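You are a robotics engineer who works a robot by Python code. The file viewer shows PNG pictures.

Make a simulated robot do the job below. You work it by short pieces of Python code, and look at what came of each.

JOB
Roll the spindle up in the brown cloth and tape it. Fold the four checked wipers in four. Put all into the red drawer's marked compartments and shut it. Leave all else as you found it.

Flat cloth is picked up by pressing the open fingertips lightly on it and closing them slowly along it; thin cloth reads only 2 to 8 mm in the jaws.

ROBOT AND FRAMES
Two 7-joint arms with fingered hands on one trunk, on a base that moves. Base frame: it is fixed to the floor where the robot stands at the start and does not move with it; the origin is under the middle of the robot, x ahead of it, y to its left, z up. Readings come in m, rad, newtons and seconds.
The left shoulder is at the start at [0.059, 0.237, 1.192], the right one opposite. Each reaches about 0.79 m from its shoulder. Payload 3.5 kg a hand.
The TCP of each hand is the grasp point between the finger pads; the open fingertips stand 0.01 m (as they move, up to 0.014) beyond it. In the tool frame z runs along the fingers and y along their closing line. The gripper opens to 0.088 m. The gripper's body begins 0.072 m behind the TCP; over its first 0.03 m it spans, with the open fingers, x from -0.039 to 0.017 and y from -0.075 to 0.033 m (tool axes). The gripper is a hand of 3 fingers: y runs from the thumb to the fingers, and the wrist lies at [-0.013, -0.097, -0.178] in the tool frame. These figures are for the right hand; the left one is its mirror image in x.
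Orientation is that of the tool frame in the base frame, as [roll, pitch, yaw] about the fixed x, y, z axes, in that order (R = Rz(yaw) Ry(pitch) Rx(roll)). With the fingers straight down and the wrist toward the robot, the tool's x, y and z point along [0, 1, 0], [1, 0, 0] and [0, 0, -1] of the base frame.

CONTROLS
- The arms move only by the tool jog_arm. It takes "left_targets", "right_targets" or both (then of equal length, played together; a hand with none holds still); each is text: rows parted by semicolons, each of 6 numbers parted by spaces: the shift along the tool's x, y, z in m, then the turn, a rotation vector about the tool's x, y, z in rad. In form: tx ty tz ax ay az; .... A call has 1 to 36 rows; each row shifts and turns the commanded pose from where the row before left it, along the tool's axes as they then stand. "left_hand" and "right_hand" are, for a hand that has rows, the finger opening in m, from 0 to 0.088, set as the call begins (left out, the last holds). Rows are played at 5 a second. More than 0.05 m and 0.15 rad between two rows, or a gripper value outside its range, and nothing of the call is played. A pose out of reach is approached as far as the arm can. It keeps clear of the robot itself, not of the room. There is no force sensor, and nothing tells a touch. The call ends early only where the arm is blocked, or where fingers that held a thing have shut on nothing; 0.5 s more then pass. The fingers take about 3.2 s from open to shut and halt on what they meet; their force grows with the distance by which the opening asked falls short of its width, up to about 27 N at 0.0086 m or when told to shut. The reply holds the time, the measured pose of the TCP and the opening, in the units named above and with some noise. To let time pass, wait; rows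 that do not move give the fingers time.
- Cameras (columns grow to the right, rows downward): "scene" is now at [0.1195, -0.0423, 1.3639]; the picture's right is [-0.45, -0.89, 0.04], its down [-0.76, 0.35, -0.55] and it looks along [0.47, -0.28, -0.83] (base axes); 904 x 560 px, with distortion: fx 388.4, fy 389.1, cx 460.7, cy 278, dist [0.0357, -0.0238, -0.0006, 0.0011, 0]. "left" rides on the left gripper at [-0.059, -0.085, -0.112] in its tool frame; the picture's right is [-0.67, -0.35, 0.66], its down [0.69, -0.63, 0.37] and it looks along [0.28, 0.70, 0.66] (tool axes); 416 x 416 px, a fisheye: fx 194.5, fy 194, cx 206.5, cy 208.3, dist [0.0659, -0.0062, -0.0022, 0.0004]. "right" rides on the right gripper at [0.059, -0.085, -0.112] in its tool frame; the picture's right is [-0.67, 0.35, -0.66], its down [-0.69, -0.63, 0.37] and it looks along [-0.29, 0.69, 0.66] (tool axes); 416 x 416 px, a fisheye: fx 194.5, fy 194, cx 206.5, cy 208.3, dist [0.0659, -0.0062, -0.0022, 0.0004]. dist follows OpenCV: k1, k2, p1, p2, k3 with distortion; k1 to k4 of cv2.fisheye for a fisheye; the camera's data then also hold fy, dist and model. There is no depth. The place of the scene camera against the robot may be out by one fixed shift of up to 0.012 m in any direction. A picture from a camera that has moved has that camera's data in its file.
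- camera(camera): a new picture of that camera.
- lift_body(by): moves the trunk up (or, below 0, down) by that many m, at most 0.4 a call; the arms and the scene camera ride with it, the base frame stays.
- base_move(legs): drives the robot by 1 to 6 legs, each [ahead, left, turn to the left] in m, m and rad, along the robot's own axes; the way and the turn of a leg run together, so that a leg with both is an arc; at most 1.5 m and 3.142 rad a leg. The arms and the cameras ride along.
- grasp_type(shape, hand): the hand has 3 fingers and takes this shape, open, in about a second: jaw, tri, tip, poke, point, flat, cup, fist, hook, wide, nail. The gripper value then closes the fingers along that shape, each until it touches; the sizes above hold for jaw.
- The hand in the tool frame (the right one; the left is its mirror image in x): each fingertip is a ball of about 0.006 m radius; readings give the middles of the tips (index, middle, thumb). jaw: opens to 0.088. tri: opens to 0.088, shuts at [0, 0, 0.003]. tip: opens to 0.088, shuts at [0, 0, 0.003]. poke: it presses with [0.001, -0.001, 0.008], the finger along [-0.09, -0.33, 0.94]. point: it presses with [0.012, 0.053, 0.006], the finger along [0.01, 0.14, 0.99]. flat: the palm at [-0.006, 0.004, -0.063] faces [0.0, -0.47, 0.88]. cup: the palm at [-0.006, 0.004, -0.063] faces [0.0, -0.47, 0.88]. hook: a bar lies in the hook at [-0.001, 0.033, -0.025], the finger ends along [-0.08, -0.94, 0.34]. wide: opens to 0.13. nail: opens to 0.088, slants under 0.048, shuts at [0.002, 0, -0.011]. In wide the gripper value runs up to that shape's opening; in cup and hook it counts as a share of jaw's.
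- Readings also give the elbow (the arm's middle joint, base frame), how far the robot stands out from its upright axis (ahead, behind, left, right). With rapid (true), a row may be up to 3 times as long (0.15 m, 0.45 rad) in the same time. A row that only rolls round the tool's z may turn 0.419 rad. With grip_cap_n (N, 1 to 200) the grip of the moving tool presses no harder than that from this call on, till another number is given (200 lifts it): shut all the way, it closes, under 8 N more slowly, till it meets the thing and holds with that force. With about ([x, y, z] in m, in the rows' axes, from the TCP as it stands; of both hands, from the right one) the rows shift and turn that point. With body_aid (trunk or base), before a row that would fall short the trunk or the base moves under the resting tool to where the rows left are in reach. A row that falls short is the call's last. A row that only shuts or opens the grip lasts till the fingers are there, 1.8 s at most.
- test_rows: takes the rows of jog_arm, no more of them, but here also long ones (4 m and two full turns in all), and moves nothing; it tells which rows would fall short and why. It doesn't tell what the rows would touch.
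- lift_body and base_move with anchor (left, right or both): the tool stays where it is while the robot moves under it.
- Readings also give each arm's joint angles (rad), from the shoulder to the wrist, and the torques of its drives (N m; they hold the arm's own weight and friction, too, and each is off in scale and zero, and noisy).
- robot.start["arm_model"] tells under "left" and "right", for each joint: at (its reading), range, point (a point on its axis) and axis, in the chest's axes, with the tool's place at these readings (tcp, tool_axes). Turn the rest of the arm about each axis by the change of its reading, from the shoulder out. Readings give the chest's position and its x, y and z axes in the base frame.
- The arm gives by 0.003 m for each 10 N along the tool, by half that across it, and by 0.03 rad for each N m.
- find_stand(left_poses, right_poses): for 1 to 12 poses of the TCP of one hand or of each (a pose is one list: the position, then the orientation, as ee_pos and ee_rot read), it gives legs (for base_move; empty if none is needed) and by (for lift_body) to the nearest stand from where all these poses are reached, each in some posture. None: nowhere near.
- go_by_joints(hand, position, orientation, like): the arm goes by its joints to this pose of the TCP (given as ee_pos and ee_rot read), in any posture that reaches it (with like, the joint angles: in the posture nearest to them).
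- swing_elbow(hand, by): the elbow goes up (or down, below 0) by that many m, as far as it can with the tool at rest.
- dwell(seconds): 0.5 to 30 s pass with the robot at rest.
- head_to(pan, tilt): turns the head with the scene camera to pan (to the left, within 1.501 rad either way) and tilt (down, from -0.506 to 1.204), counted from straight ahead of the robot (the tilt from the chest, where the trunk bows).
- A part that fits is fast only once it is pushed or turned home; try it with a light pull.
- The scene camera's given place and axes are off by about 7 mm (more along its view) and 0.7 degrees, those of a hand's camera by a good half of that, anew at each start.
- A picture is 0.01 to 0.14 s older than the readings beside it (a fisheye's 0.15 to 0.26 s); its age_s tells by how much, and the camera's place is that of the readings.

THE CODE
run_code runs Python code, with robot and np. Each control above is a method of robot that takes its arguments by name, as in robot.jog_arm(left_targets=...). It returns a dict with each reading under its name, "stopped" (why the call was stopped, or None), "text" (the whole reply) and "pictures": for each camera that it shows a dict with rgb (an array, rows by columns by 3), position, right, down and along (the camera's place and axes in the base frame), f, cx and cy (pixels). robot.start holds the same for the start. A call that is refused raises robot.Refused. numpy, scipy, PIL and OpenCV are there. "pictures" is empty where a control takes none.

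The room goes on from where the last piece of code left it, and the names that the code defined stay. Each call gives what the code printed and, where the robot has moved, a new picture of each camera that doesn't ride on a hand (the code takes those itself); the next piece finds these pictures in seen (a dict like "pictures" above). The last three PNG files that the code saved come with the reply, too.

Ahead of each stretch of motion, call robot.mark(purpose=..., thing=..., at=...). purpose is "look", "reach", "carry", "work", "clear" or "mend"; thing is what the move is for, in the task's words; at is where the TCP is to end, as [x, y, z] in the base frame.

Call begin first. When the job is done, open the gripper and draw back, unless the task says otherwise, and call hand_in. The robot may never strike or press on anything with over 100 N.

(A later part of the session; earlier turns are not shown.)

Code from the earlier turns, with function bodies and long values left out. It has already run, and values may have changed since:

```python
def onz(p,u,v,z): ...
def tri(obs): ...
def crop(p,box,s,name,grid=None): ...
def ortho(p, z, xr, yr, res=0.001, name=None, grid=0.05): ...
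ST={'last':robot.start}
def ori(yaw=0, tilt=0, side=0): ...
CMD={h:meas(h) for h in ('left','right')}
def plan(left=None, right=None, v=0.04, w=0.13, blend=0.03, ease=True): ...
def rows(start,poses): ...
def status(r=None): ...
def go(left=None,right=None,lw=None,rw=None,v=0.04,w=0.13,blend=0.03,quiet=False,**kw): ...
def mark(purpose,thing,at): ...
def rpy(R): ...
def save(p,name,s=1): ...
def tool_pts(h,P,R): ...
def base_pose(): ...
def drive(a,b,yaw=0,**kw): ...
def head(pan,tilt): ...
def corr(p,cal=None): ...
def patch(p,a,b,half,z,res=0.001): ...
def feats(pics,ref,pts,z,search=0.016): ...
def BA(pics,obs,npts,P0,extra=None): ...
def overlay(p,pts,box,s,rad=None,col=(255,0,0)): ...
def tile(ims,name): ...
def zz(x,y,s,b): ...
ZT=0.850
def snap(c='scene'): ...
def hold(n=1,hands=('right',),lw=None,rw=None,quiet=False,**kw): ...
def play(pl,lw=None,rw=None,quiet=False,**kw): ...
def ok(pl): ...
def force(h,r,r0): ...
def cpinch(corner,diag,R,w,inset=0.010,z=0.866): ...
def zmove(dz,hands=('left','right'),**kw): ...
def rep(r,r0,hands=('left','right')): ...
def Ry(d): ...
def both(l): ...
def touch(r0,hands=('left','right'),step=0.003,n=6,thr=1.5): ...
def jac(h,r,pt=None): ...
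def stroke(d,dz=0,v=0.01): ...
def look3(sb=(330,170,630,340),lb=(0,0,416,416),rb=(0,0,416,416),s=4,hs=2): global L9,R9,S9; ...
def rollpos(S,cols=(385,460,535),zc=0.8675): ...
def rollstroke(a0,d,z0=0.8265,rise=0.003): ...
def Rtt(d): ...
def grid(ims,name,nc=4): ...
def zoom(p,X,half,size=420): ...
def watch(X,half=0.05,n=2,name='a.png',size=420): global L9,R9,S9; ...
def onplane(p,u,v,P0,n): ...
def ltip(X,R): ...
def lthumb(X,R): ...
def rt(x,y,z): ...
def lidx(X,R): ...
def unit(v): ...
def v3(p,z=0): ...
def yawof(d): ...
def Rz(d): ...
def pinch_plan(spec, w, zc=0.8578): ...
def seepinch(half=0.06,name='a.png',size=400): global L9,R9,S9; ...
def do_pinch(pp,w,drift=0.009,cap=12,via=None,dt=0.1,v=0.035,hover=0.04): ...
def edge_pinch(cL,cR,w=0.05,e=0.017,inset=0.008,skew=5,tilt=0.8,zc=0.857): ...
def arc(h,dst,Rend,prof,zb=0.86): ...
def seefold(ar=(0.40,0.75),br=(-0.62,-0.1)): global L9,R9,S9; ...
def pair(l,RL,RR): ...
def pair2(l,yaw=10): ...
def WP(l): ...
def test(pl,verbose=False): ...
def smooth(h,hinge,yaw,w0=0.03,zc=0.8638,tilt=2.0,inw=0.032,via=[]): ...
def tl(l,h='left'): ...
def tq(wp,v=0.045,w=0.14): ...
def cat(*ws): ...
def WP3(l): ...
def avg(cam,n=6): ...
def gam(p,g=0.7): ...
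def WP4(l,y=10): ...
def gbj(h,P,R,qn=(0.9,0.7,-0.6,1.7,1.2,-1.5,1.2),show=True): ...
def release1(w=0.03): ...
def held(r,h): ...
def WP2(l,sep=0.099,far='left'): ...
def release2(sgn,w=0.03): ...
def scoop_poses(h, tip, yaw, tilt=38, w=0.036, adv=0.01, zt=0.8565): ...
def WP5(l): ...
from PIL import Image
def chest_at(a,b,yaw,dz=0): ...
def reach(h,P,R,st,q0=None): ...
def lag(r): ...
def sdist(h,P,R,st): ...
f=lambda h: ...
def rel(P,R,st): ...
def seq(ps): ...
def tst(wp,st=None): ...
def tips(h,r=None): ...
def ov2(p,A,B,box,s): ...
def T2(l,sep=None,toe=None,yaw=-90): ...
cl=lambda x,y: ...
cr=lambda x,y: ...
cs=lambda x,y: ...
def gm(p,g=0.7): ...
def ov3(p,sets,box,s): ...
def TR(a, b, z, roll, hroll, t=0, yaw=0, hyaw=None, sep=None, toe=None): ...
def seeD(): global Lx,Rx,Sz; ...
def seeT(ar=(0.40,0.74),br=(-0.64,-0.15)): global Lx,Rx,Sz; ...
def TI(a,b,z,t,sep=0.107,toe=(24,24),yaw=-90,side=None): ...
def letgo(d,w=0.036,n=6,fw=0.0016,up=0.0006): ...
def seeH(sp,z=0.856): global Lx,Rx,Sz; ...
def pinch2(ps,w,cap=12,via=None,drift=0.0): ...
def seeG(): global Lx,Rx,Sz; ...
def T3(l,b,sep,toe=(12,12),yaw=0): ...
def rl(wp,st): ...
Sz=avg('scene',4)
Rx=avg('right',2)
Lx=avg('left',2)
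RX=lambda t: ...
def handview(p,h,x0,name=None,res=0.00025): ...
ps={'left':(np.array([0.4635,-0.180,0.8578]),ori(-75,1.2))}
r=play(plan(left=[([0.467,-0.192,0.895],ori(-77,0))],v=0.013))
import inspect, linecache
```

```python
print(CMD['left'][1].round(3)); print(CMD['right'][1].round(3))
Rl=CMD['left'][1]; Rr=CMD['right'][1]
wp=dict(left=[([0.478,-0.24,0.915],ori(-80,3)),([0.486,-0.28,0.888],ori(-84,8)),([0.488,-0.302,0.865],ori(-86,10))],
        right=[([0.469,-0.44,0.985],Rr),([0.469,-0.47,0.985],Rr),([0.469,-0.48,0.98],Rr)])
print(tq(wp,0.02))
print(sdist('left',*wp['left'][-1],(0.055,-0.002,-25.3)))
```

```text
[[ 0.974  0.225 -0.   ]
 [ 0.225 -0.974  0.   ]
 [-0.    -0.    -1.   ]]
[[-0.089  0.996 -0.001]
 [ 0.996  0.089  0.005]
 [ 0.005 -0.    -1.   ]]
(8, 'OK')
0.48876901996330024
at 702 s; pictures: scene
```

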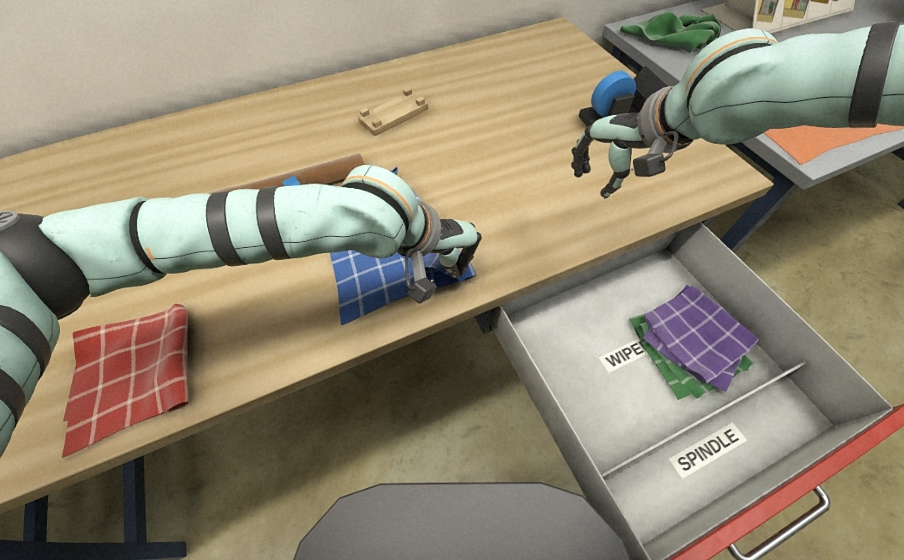

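```python
mark('mend','blue wiper',[0.488,-0.302,0.865])
play(ok(plan(**wp,v=0.018,blend=0.02)))
print(held(ST['last'],'left'))
seeT((0.38,0.80),(-0.46,0.10))
```

```text
every row is in reach
left [ 0.488 -0.302  0.864] dP [ 0.3  0.3 -0.6] dR 0.003 w 0.0 elb [0.475 0.111 1.068] q [1.187, 0.428, -1.222, 1.4, 1.216, -0.756, 0.386]
right [ 0.468 -0.481  0.98 ] dP [-1.1 -1.   0. ] dR 0.003 w 0.0367 elb [ 0.103 -0.518  1.267] q [1.698, 1.265, -1.82, 1.627, 1.885, -0.602, 0.304]
base [ 0.055 -0.002] -25.3 chest [ 0.059 -0.002  1.185] t 704.6 stopped None
0.00775
at 705 s; pictures: scene, b.png, c.png
```

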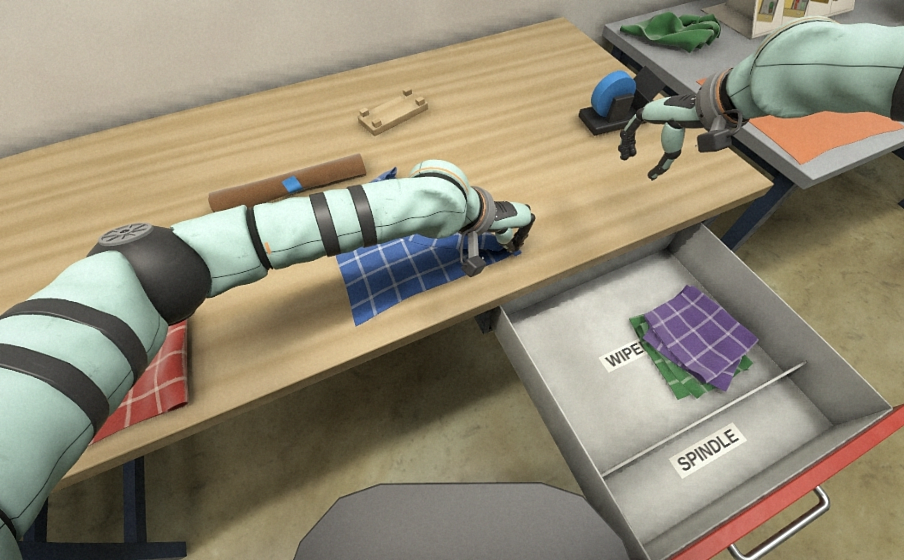

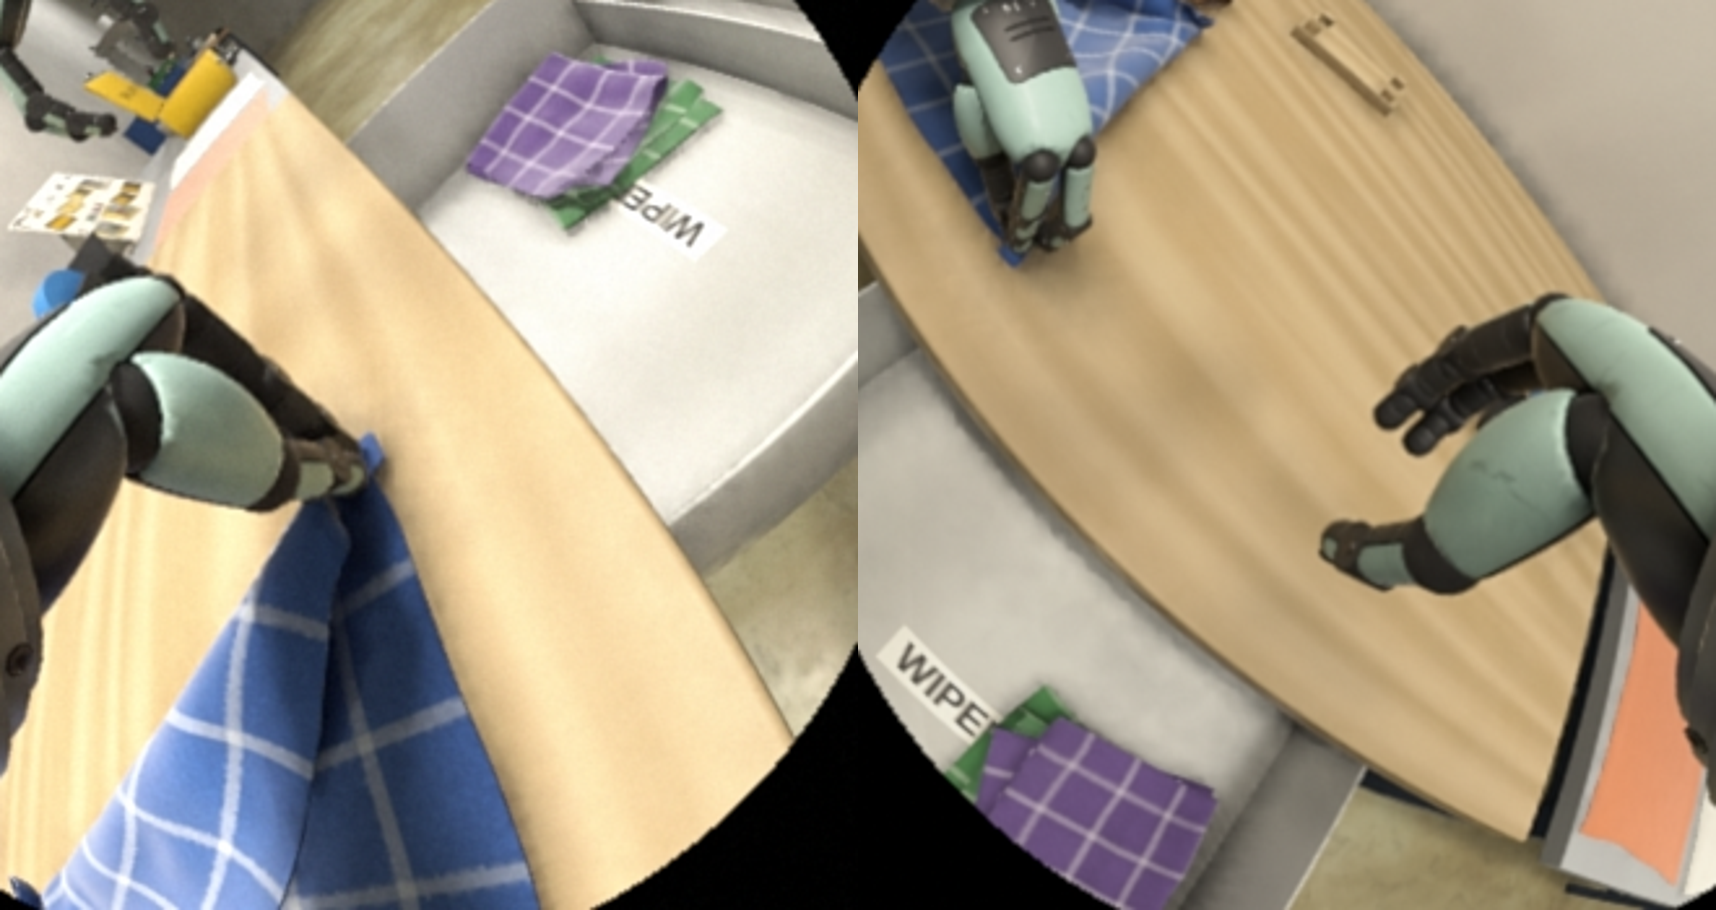

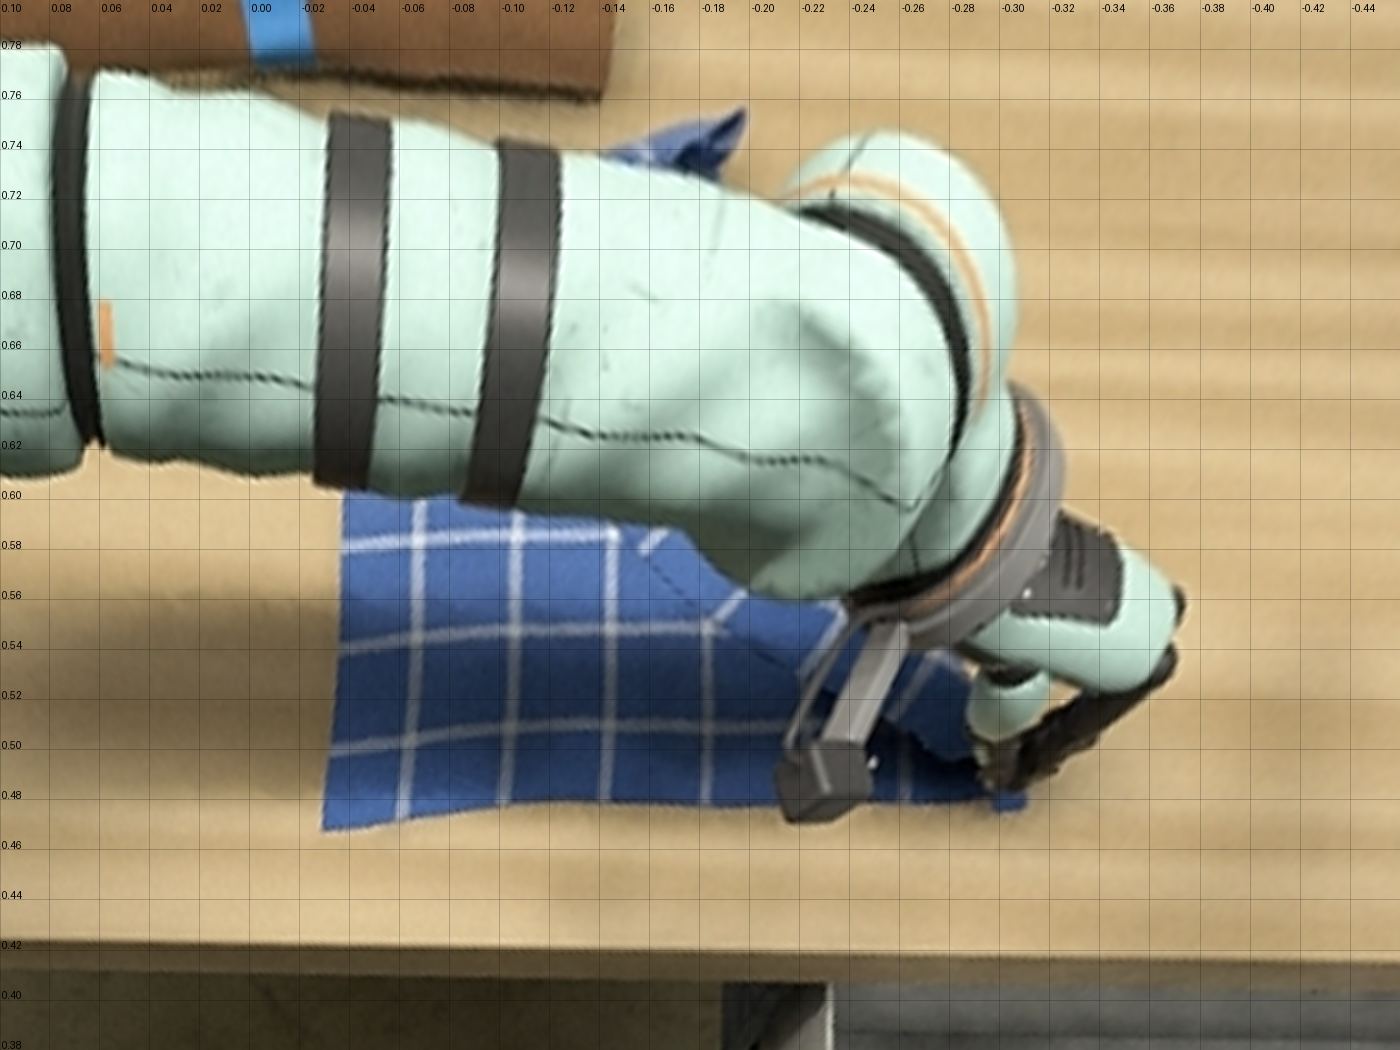

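```python
mark('clear','blue wiper',[0.48,-0.10,0.95])
P,R=CMD['left']
play({'left':[(P+np.array([0.0005,-0.0022,0.0008])*i,R) for i in range(1,6)]},lw=0.022,quiet=True)
P,R=CMD['left']
wp=dict(left=[(P+[0,-0.004,0.035],R),([0.485,-0.22,0.95],ori(-60,5)),([0.482,-0.05,0.93],ori(-12,1.2))],
        right=[([0.469,-0.48,0.98],Rr),([0.475,-0.43,0.97],ori(0,0)),([0.485,-0.30,0.93],ori(8,1.2))])
print(tq(wp))
play(ok(plan(**wp,v=[0.02,0.04,0.04],blend=0.03)),lw=0.028,rw=0.028)
seeT((0.38,0.80),(-0.40,0.10))
```

```text
(11, 'OK')
every row is in reach
left [ 0.483 -0.049  0.929] dP [ 0.9  1.  -0.9] dR 0.005 w 0.0283 elb [0.495 0.251 1.111] q [1.117, 0.918, -1.21, 2.349, 1.358, -2.19, 2.555]
right [ 0.484 -0.3    0.93 ] dP [-0.6  0.4  0.3] dR 0.004 w 0.0274 elb [ 0.188 -0.48   1.25 ] q [1.714, 0.953, -1.84, 1.883, 1.112, -0.705, 1.325]
base [ 0.055 -0.002] -25.3 chest [ 0.06  -0.001  1.184] t 709.4 stopped None
at 709 s; pictures: scene, b.png, c.png
```

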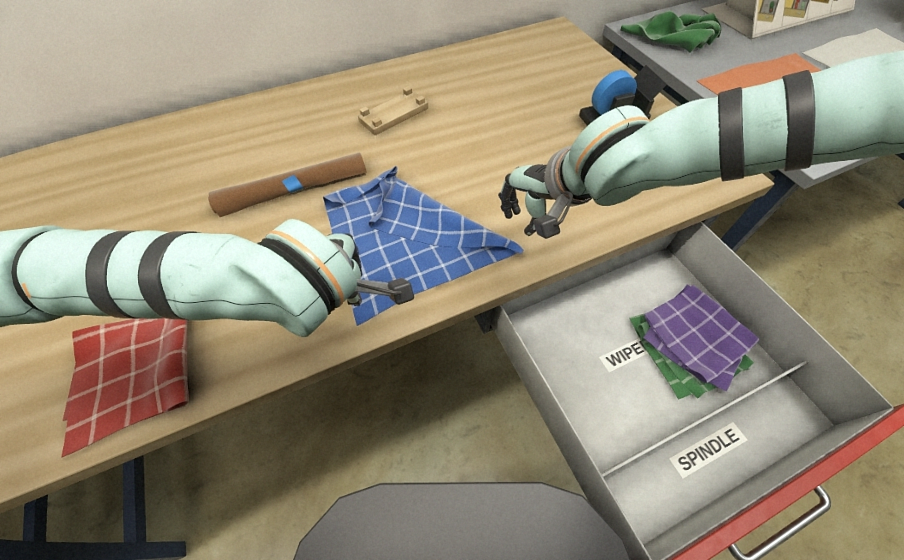

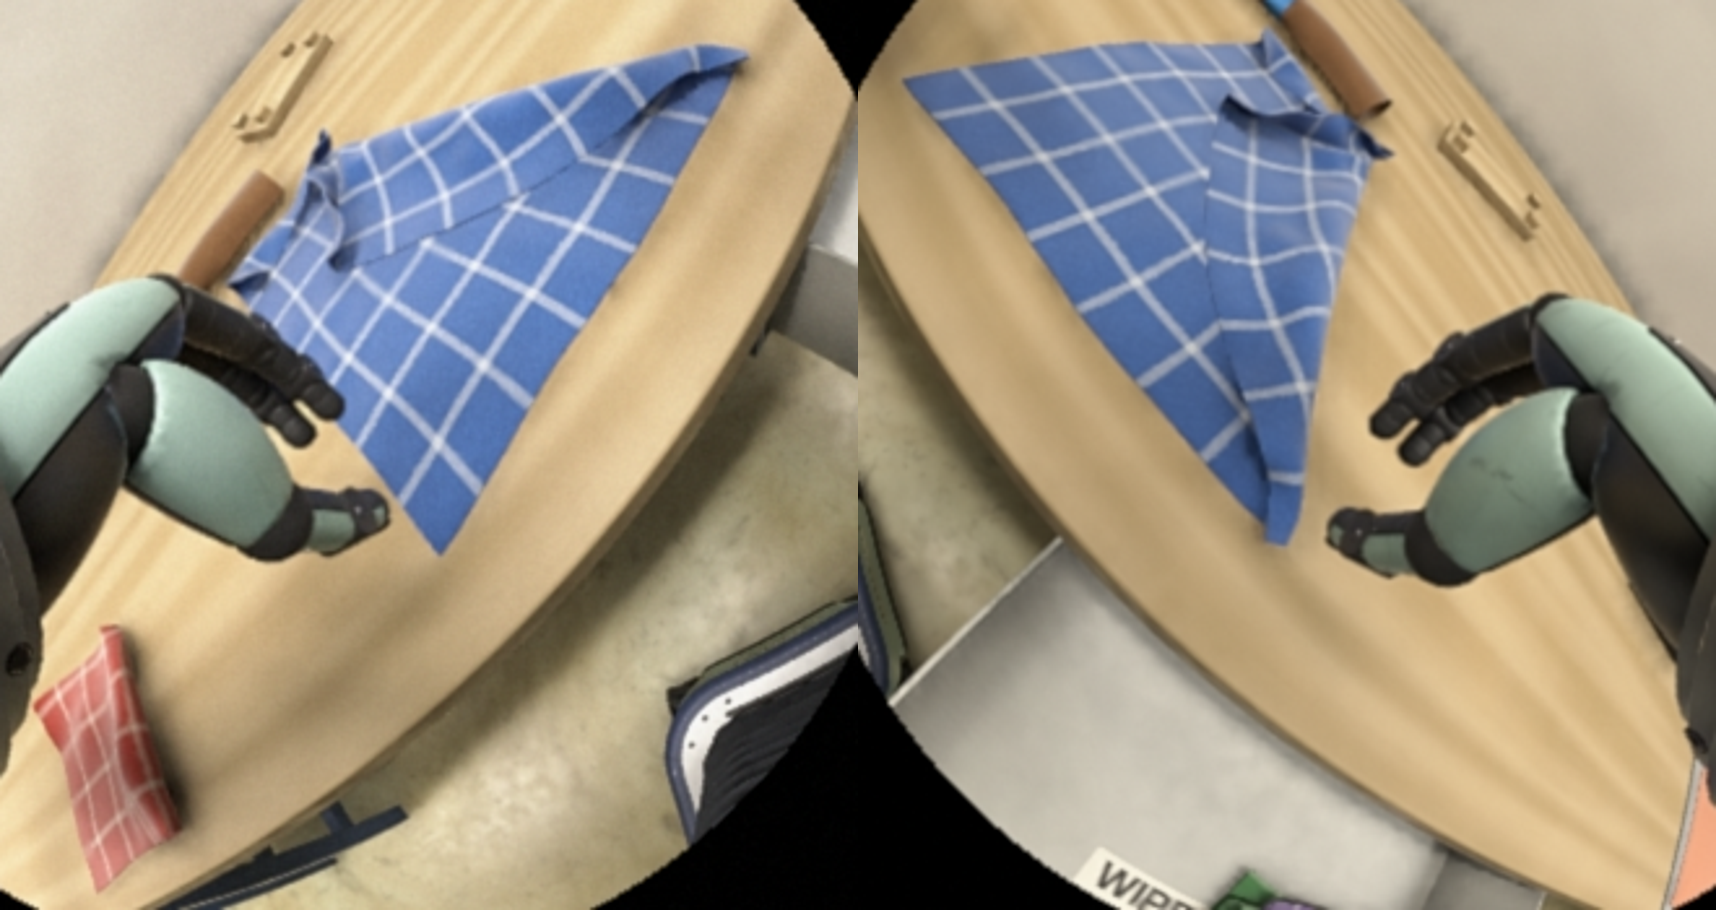

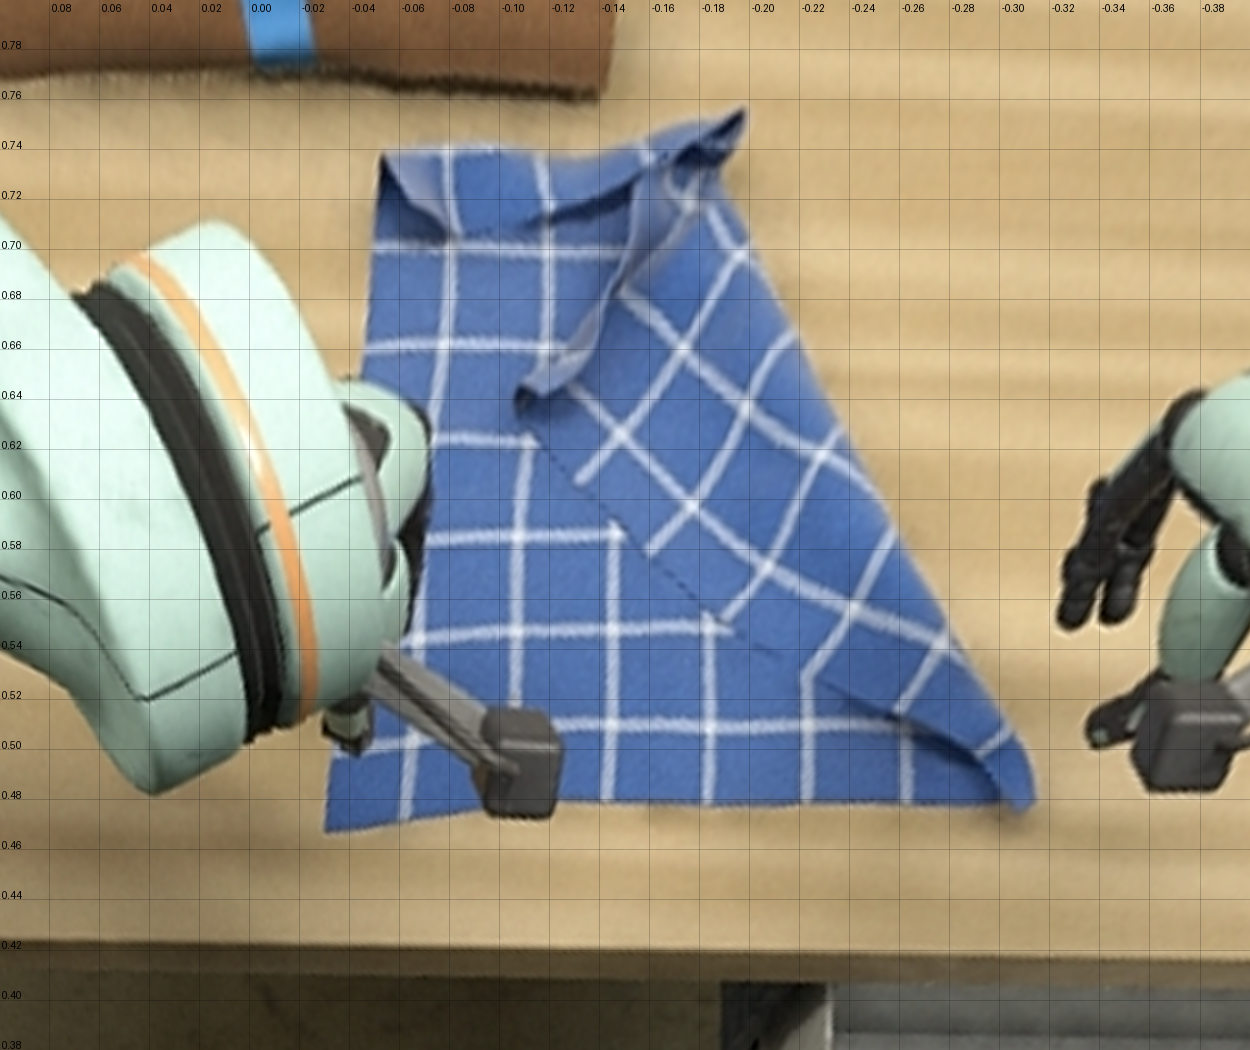

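```python
keys=sorted([k for k in linecache.cache if k.startswith('code')],key=lambda k:int(k[4:]) if k[4:].isdigit() else -1)
print(onz(Lx,86+442/2.6,66+555/2.6,0.852), onz(Lx,86+478/2.6,66+497/2.6,0.852),onz(Lx,86+402/2.6,66+502/2.6,0.852))
print(tri([(Lx,86+748/2.6,66+57/2.6),(Rx,(1278-858)/2.6,66+545/2.6)]))
for u,v in ((1268,543),(1288,545),(1303,480),(1268,480),(1262,520),(1312,390)): print(onz(Rx,(u-858)/2.6,66+v/2.6,0.858).round(4))
pp=pinch_plan({'left':((0.486,-0.047),-10,1.2),'right':((0.487,-0.296),20,1.2)},0.028,0.8578)
def land(pp,w):
    o=[]
    for h,(P,R,_,_) in pp.items():
        s=1 if h=='right' else -1
        o+=[P+R@np.array(t) for t in ([s*0.005,w/2+0.006,0.002],[-s*0.009,w/2+0.006,0.002],[0,-w/2-0.006,0.002])]
    return o
tp=land(pp,0.028)
tile([ov2(Lx,[],tp,(180,180,320,320),6),ov2(Rx,[],tp,(100,180,240,320),6)],'b.png')
```

```text
[ 0.469 -0.031  0.852] [ 0.473 -0.059  0.852] [ 0.501 -0.034  0.852]
(array([ 0.478, -0.313,  0.852]), [0.0006, 0.0006])
[ 0.473 -0.307  0.858]
[ 0.479 -0.315  0.858]
[ 0.507 -0.302  0.858]
[ 0.494 -0.29   0.858]
[ 0.479 -0.299  0.858]
[ 0.545 -0.277  0.858]
at 709 s; pictures: b.png
```

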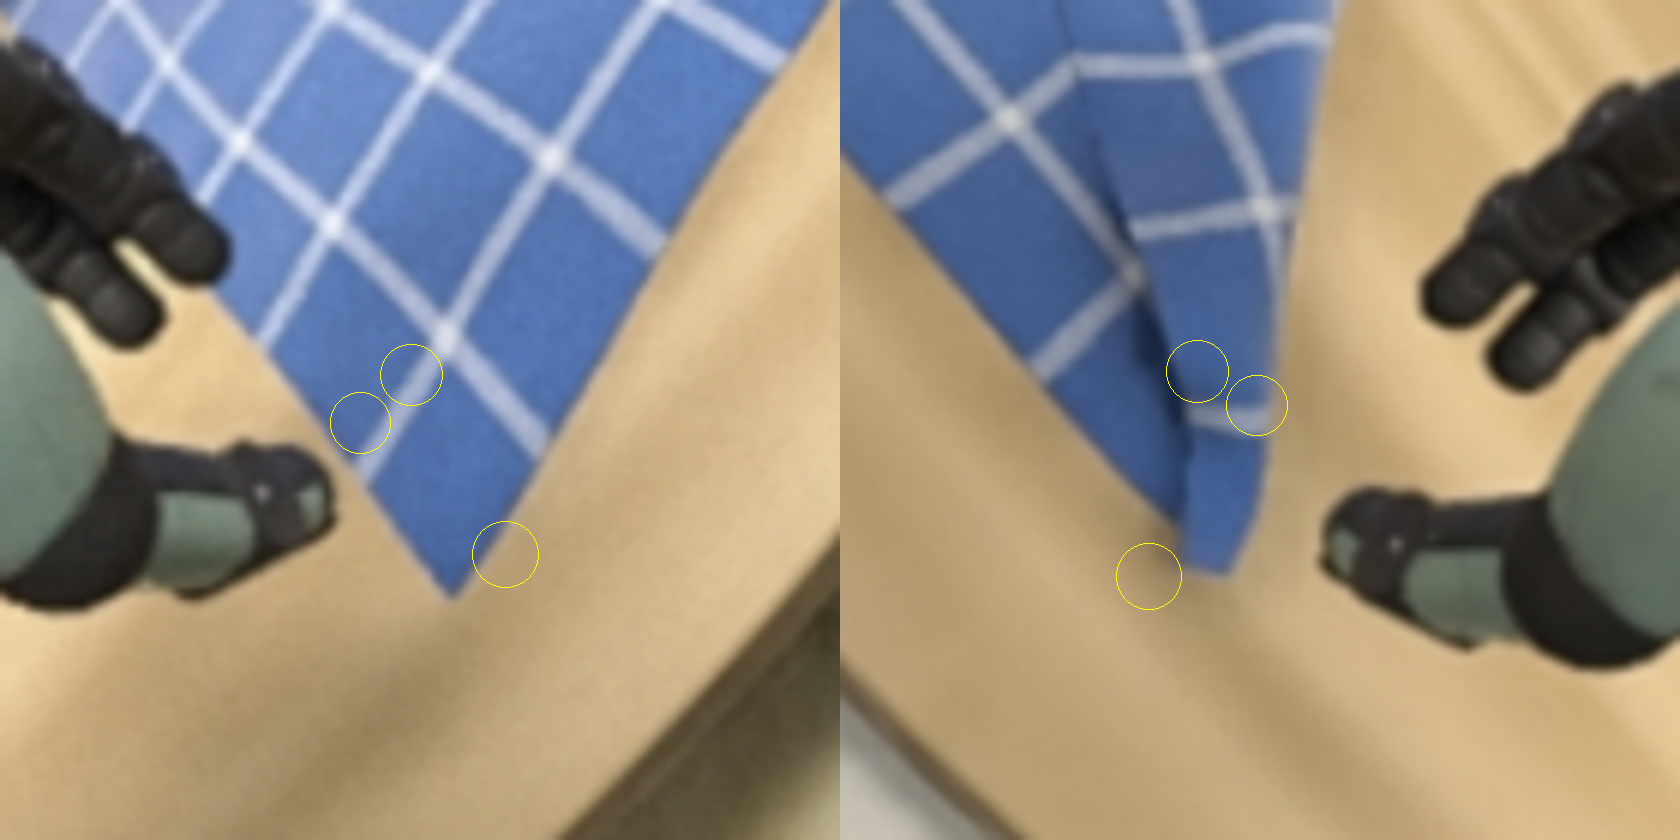

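```python
pp=pinch_plan({'left':((0.4885,-0.048),-10,1.2),'right':((0.490,-0.2965),22,1.2)},0.028,0.8578)
mark('reach','blue checked wiper',[0.489,-0.172,0.858])
r=do_pinch(pp,0.028,drift=0.0,hover=0)
print([round(held(r,h),4) for h in ('left','right')])
mark('work','blue checked wiper',[0.489,-0.172,0.90])
r=go(left=[([0.489,-0.047,0.90],ori(-8,1))],right=[([0.490,-0.299,0.90],ori(18,1))],v=0.015)
print([round(held(r,h),4) for h in ('left','right')])
Lx=avg('left',2); Rx=avg('right',2)
tile([overlay(Lx,[],(130,100,380,380),3.4),overlay(Rx,[],(36,100,286,380),3.4)],'b.png')
```

```text
every row is in reach
left cmd 0.8578 meas 0.8599 F [-0.5  1.2  5.3] dt [-1.19 -0.39 -1.17 -0.81  0.38  0.39 -0.11] [0.003 0.003 0.002]
right cmd 0.8578 meas 0.8605 F [-0.4  0.4  6.8] dt [-2.11 -1.5  -2.48 -0.12  0.16 -0.53 -0.07] [0.003 0.002 0.002]
left [ 0.488 -0.048  0.861] dP [-0.  -0.2  2.8] dR 0.008 w 0.0 elb [0.479 0.255 1.066] q [0.974, 0.855, -1.285, 2.22, 1.072, -2.059, 2.485]
right [ 0.49  -0.295  0.862] dP [-0.3  1.2  3.7] dR 0.003 w 0.0 elb [ 0.204 -0.472  1.207] q [1.59, 0.855, -1.902, 1.698, 1.058, -0.396, 0.948]
base [ 0.055 -0.002] -25.3 chest [ 0.058 -0.     1.184] t 714.9 stopped None
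left cmd 0.8578 meas 0.8606 F [-0.7  0.8  7.4] dt [-2.61 -0.83 -1.99 -1.08  0.56  0.42 -0.17] [0.004 0.003 0.003]
right cmd 0.8578 meas 0.8615 F [-2.2  1.5  9.1] dt [-3.16 -0.43 -3.1  -1.2   0.06 -0.77 -0.16] [0.003 0.004 0.003]
left [[-0.0077, 0.0016, 0.0045], [0.0088, 0.0, 0.0027], [-0.0012, -0.0079, 0.0031]]
right [[0.0053, 0.0013, 0.0034], [-0.0102, 0.0064, 0.0037], [0.0006, -0.0078, 0.0026]]
[np.float64(0.0087), np.float64(0.0116)]
left [ 0.489 -0.047  0.901] dP [-0.1 -0.1  0.8] dR 0.006 w 0.0 elb [0.489 0.251 1.091] q [1.054, 0.883, -1.236, 2.285, 1.278, -2.185, 2.59]
right [ 0.489 -0.299  0.9  ] dP [-1.  -0.5 -0.1] dR 0.007 w 0.0 elb [ 0.196 -0.475  1.238] q [1.682, 0.908, -1.909, 1.782, 1.114, -0.483, 1.052]
base [ 0.055 -0.002] -25.3 chest [ 0.059 -0.001  1.185] t 716.1 stopped None
[np.float64(0.0073), np.float64(0.0057)]
at 716 s; pictures: scene, b.png
```

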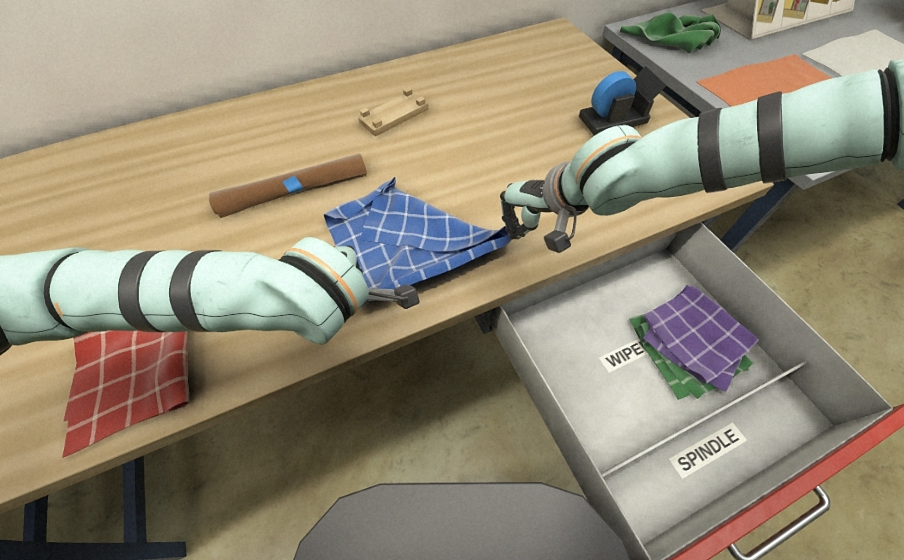

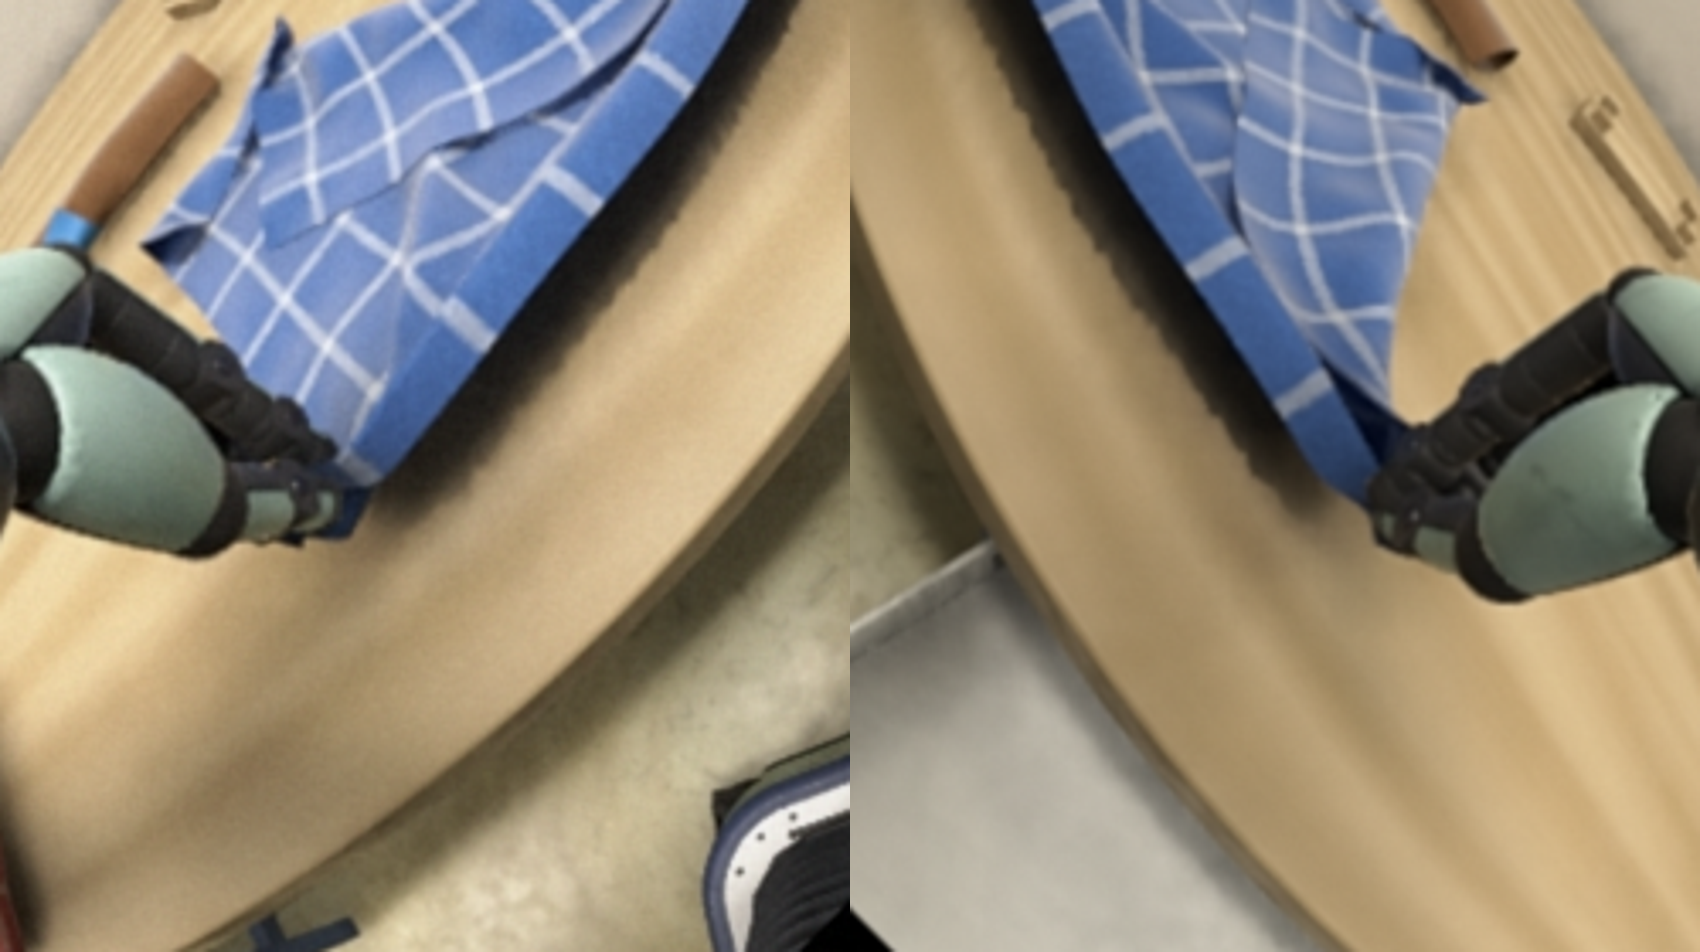

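```python
st=(0.055,0.0,0)
fin=rl(dict(left=[([0.53,0.118,1.195],ori(0,-6,-30))],right=[([0.53,-0.136,1.195],ori(10,-6,30))]),st)
print(fin['left'][0][0],fin['right'][0][0])
mid=dict(left=[([0.525,-0.058,1.04],ori(-16,0,-12))],right=[([0.485,-0.309,1.04],ori(4,0,14))])
wp=cat(mid,fin); print(tq(wp))
mark('work','blue checked wiper',(fin['left'][0][0]+fin['right'][0][0])/2)
r=play(ok(plan(**wp,v=0.035,blend=0.05)))
print([round(held(r,h),4) for h in ('left','right')])
seeG()
```

```text
[ 0.535 -0.098  1.195] [ 0.426 -0.328  1.195]
(8, 'OK')
every row is in reach
left [ 0.534 -0.098  1.196] dP [-0.1  0.1  1.2] dR 0.004 w 0.0 elb [0.498 0.282 1.221] q [1.391, 1.138, -0.63, 1.997, 1.983, -1.693, 1.885]
right [ 0.425 -0.329  1.195] dP [-1.1 -0.8  0.3] dR 0.004 w 0.0 elb [ 0.044 -0.492  1.363] q [2.267, 1.422, -1.864, 1.95, 2.302, -0.888, 1.122]
base [ 0.055 -0.002] -25.3 chest [ 0.059 -0.001  1.184] t 718.9 stopped None
[np.float64(0.0079), np.float64(0.0057)]
at 721 s; pictures: scene, b.png, a.png
```

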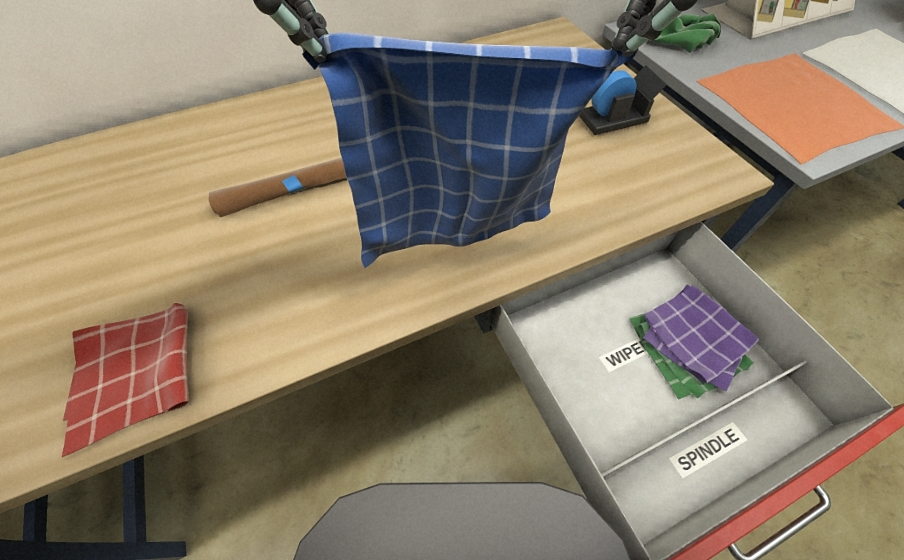

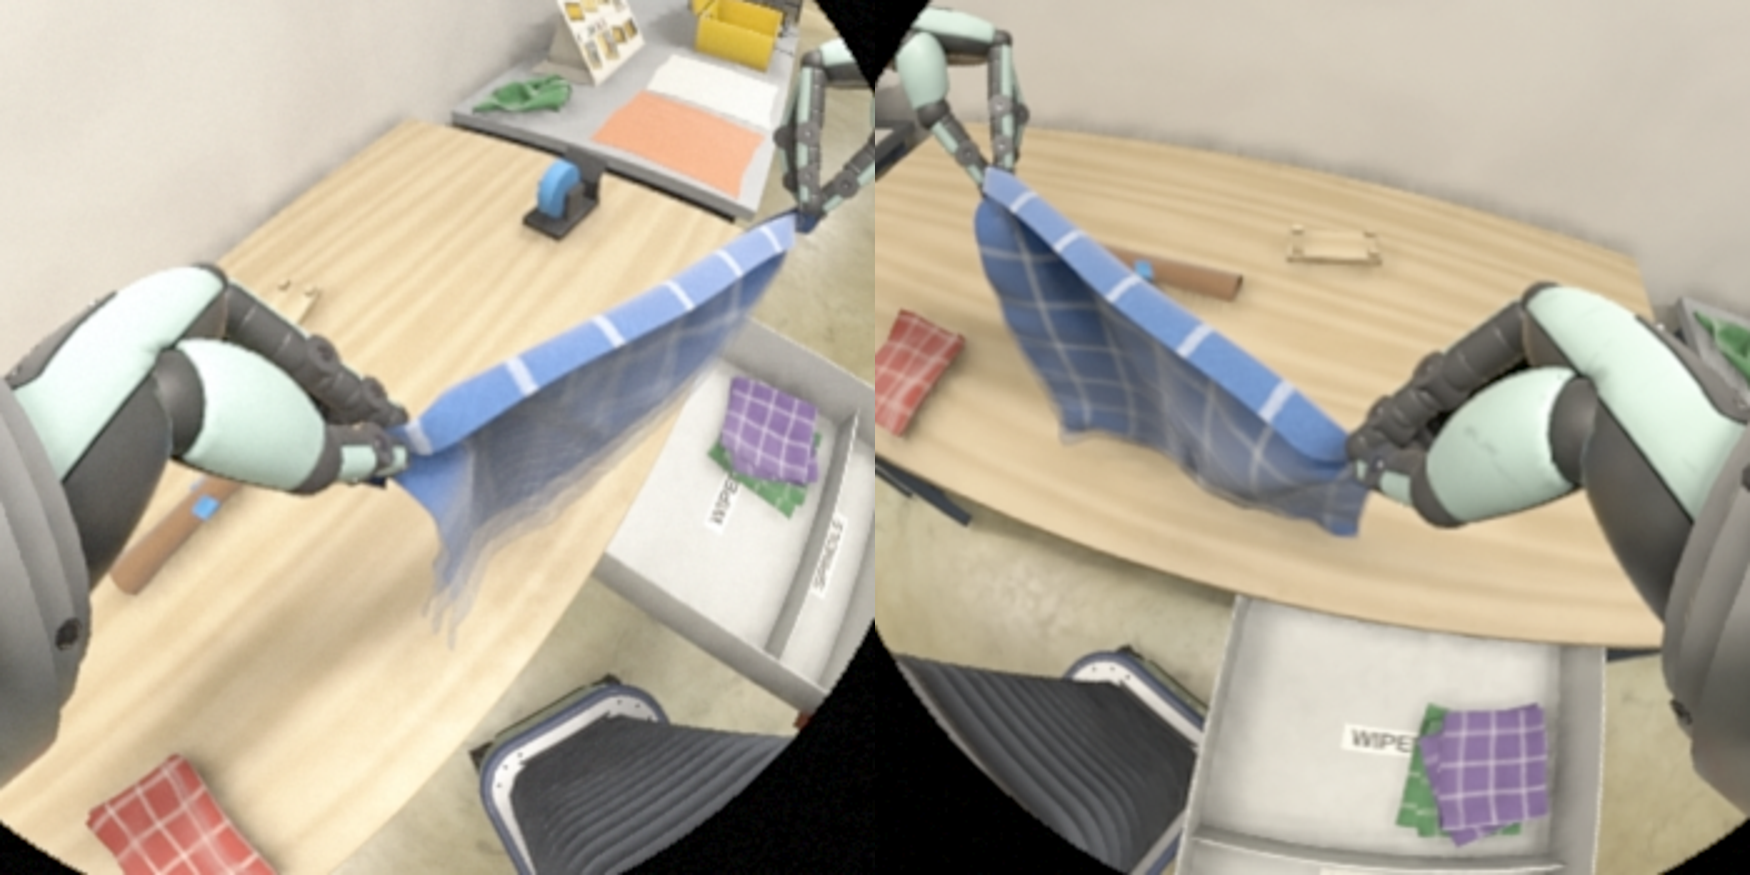

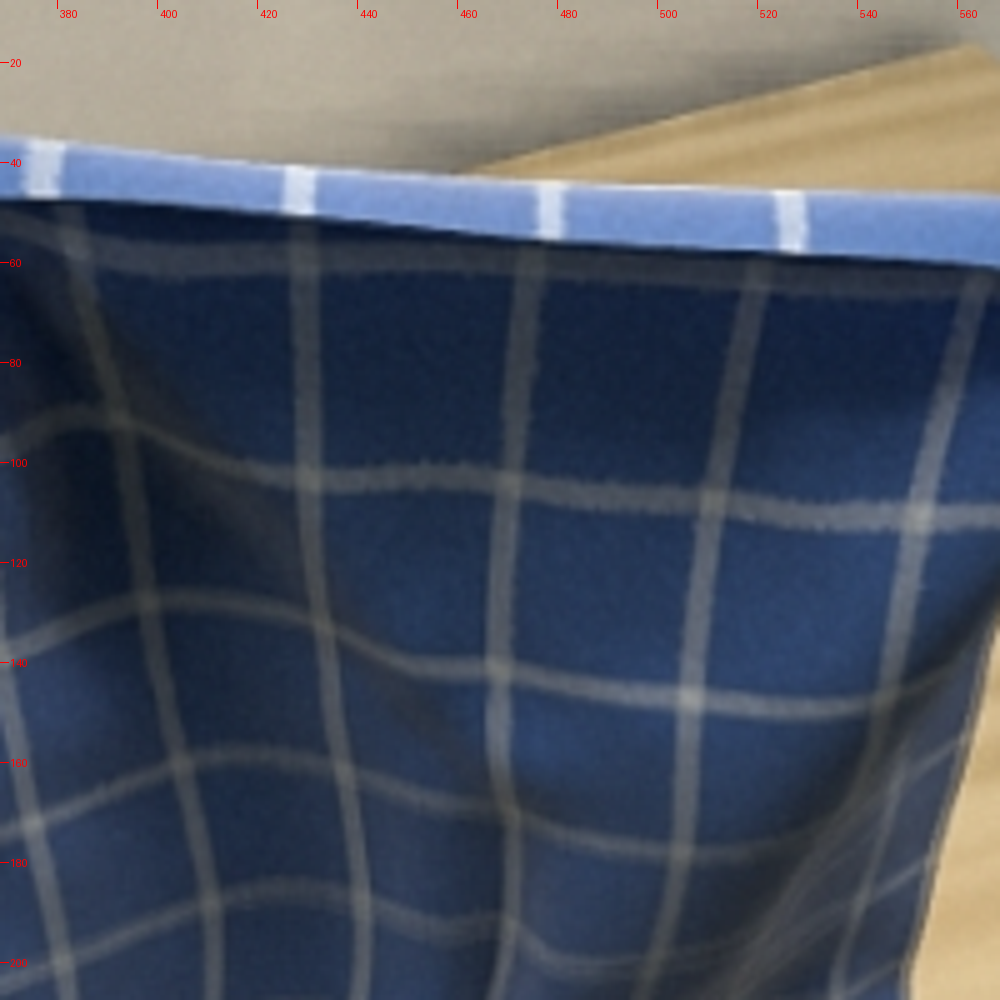

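```python
mark('carry','blue checked wiper',[0.53,-0.009,1.195])
drive(0.055,0.0,0)
bL,bR=0.119,-0.137
wp=WP3([(0.385,1.17,-24,34,16),(0.395,0.92,-26,35,26),(0.44,0.873,-28,33,28),(0.50,0.870,-28,32,28)])
print(tq(wp))
mark('work','blue checked wiper',[0.50,-0.009,0.871])
r=play(ok(plan(**wp,v=[0.04,0.04,0.022,0.02],blend=0.03)))
print([round(held(r,h),4) for h in ('left','right')])
Lx=avg('left',2); Rx=avg('right',2)
tile([overlay(Lx,[],(100,116,400,416),2.6),overlay(Rx,[],(16,116,316,416),2.6)],'a.png')
```

```text
left [0.531 0.117 1.196] dP [0. 0. 0.] dR 0.000 w 0.0 elb [0.337 0.446 1.221] q [1.389, 1.138, -0.63, 1.998, 1.981, -1.691, 1.887]
right [ 0.53  -0.138  1.195] dP [0. 0. 0.] dR 0.000 w 0.0 elb [ 0.256 -0.448  1.364] q [2.269, 1.422, -1.864, 1.951, 2.3, -0.888, 1.124]
base [0.057 0.004] 0.0 chest [0.06  0.002 1.184] t 723.2 stopped None
(13, 'OK')
every row is in reach
left [0.501 0.119 0.87 ] dP [ 0.7 -0.1  0.3] dR 0.006 w 0.0 elb [0.293 0.442 1.05 ] q [0.775, 0.922, -0.84, 1.874, 1.55, -1.307, 1.607]
right [ 0.5   -0.137  0.871] dP [0.2 0.3 0.7] dR 0.006 w 0.0 elb [ 0.363 -0.41   1.205] q [1.517, 1.028, -1.833, 1.665, 2.311, -0.738, 0.569]
base [0.057 0.004] 0.0 chest [0.061 0.003 1.184] t 728.3 stopped None
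[np.float64(0.0079), np.float64(0.0055)]
at 730 s; pictures: scene, a.png
```

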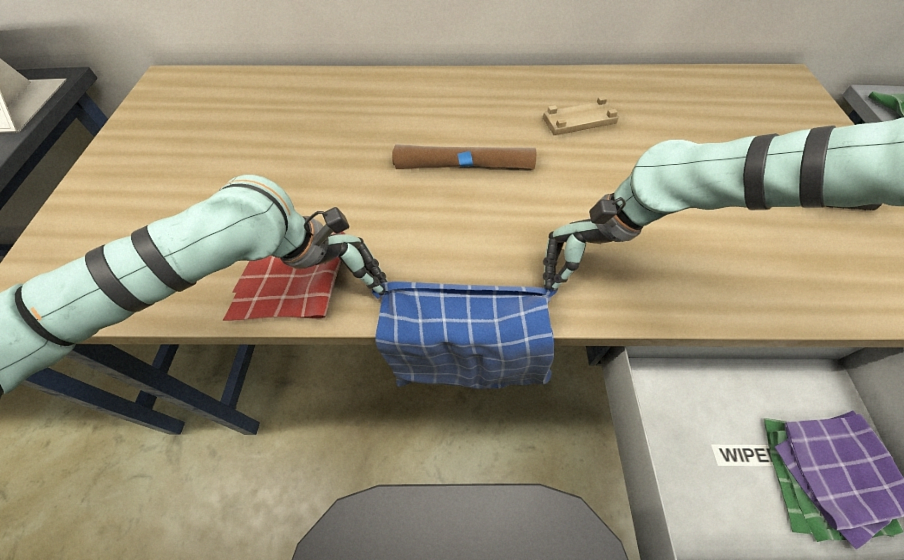

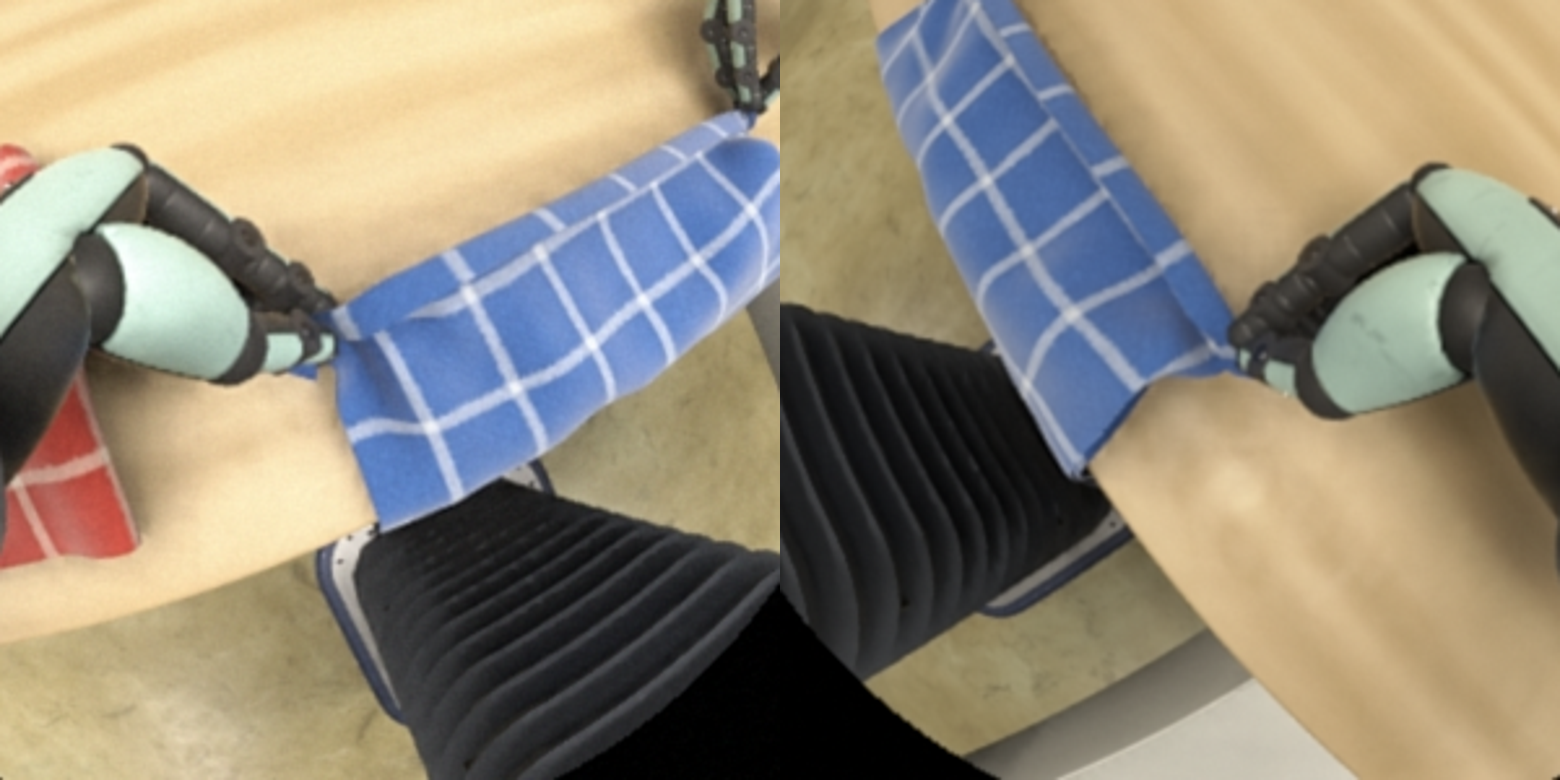

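```python
Sz=avg('scene',4)
crop(Sz,(355,260,585,410),7,'a.png',20)
ortho(Sz,ZT+0.003,(0.36,0.56),(-0.2,0.2),0.0003,'c.png',0.02)
Rx=avg('right',4); Lx=avg('left',4)
tile([overlay(gm(Rx),[],(100,200,220,320),7),overlay(gm(Lx),[],(340,130,416,250),7)],'b.png')
```

```text
at 731 s; pictures: a.png, c.png, b.png
```

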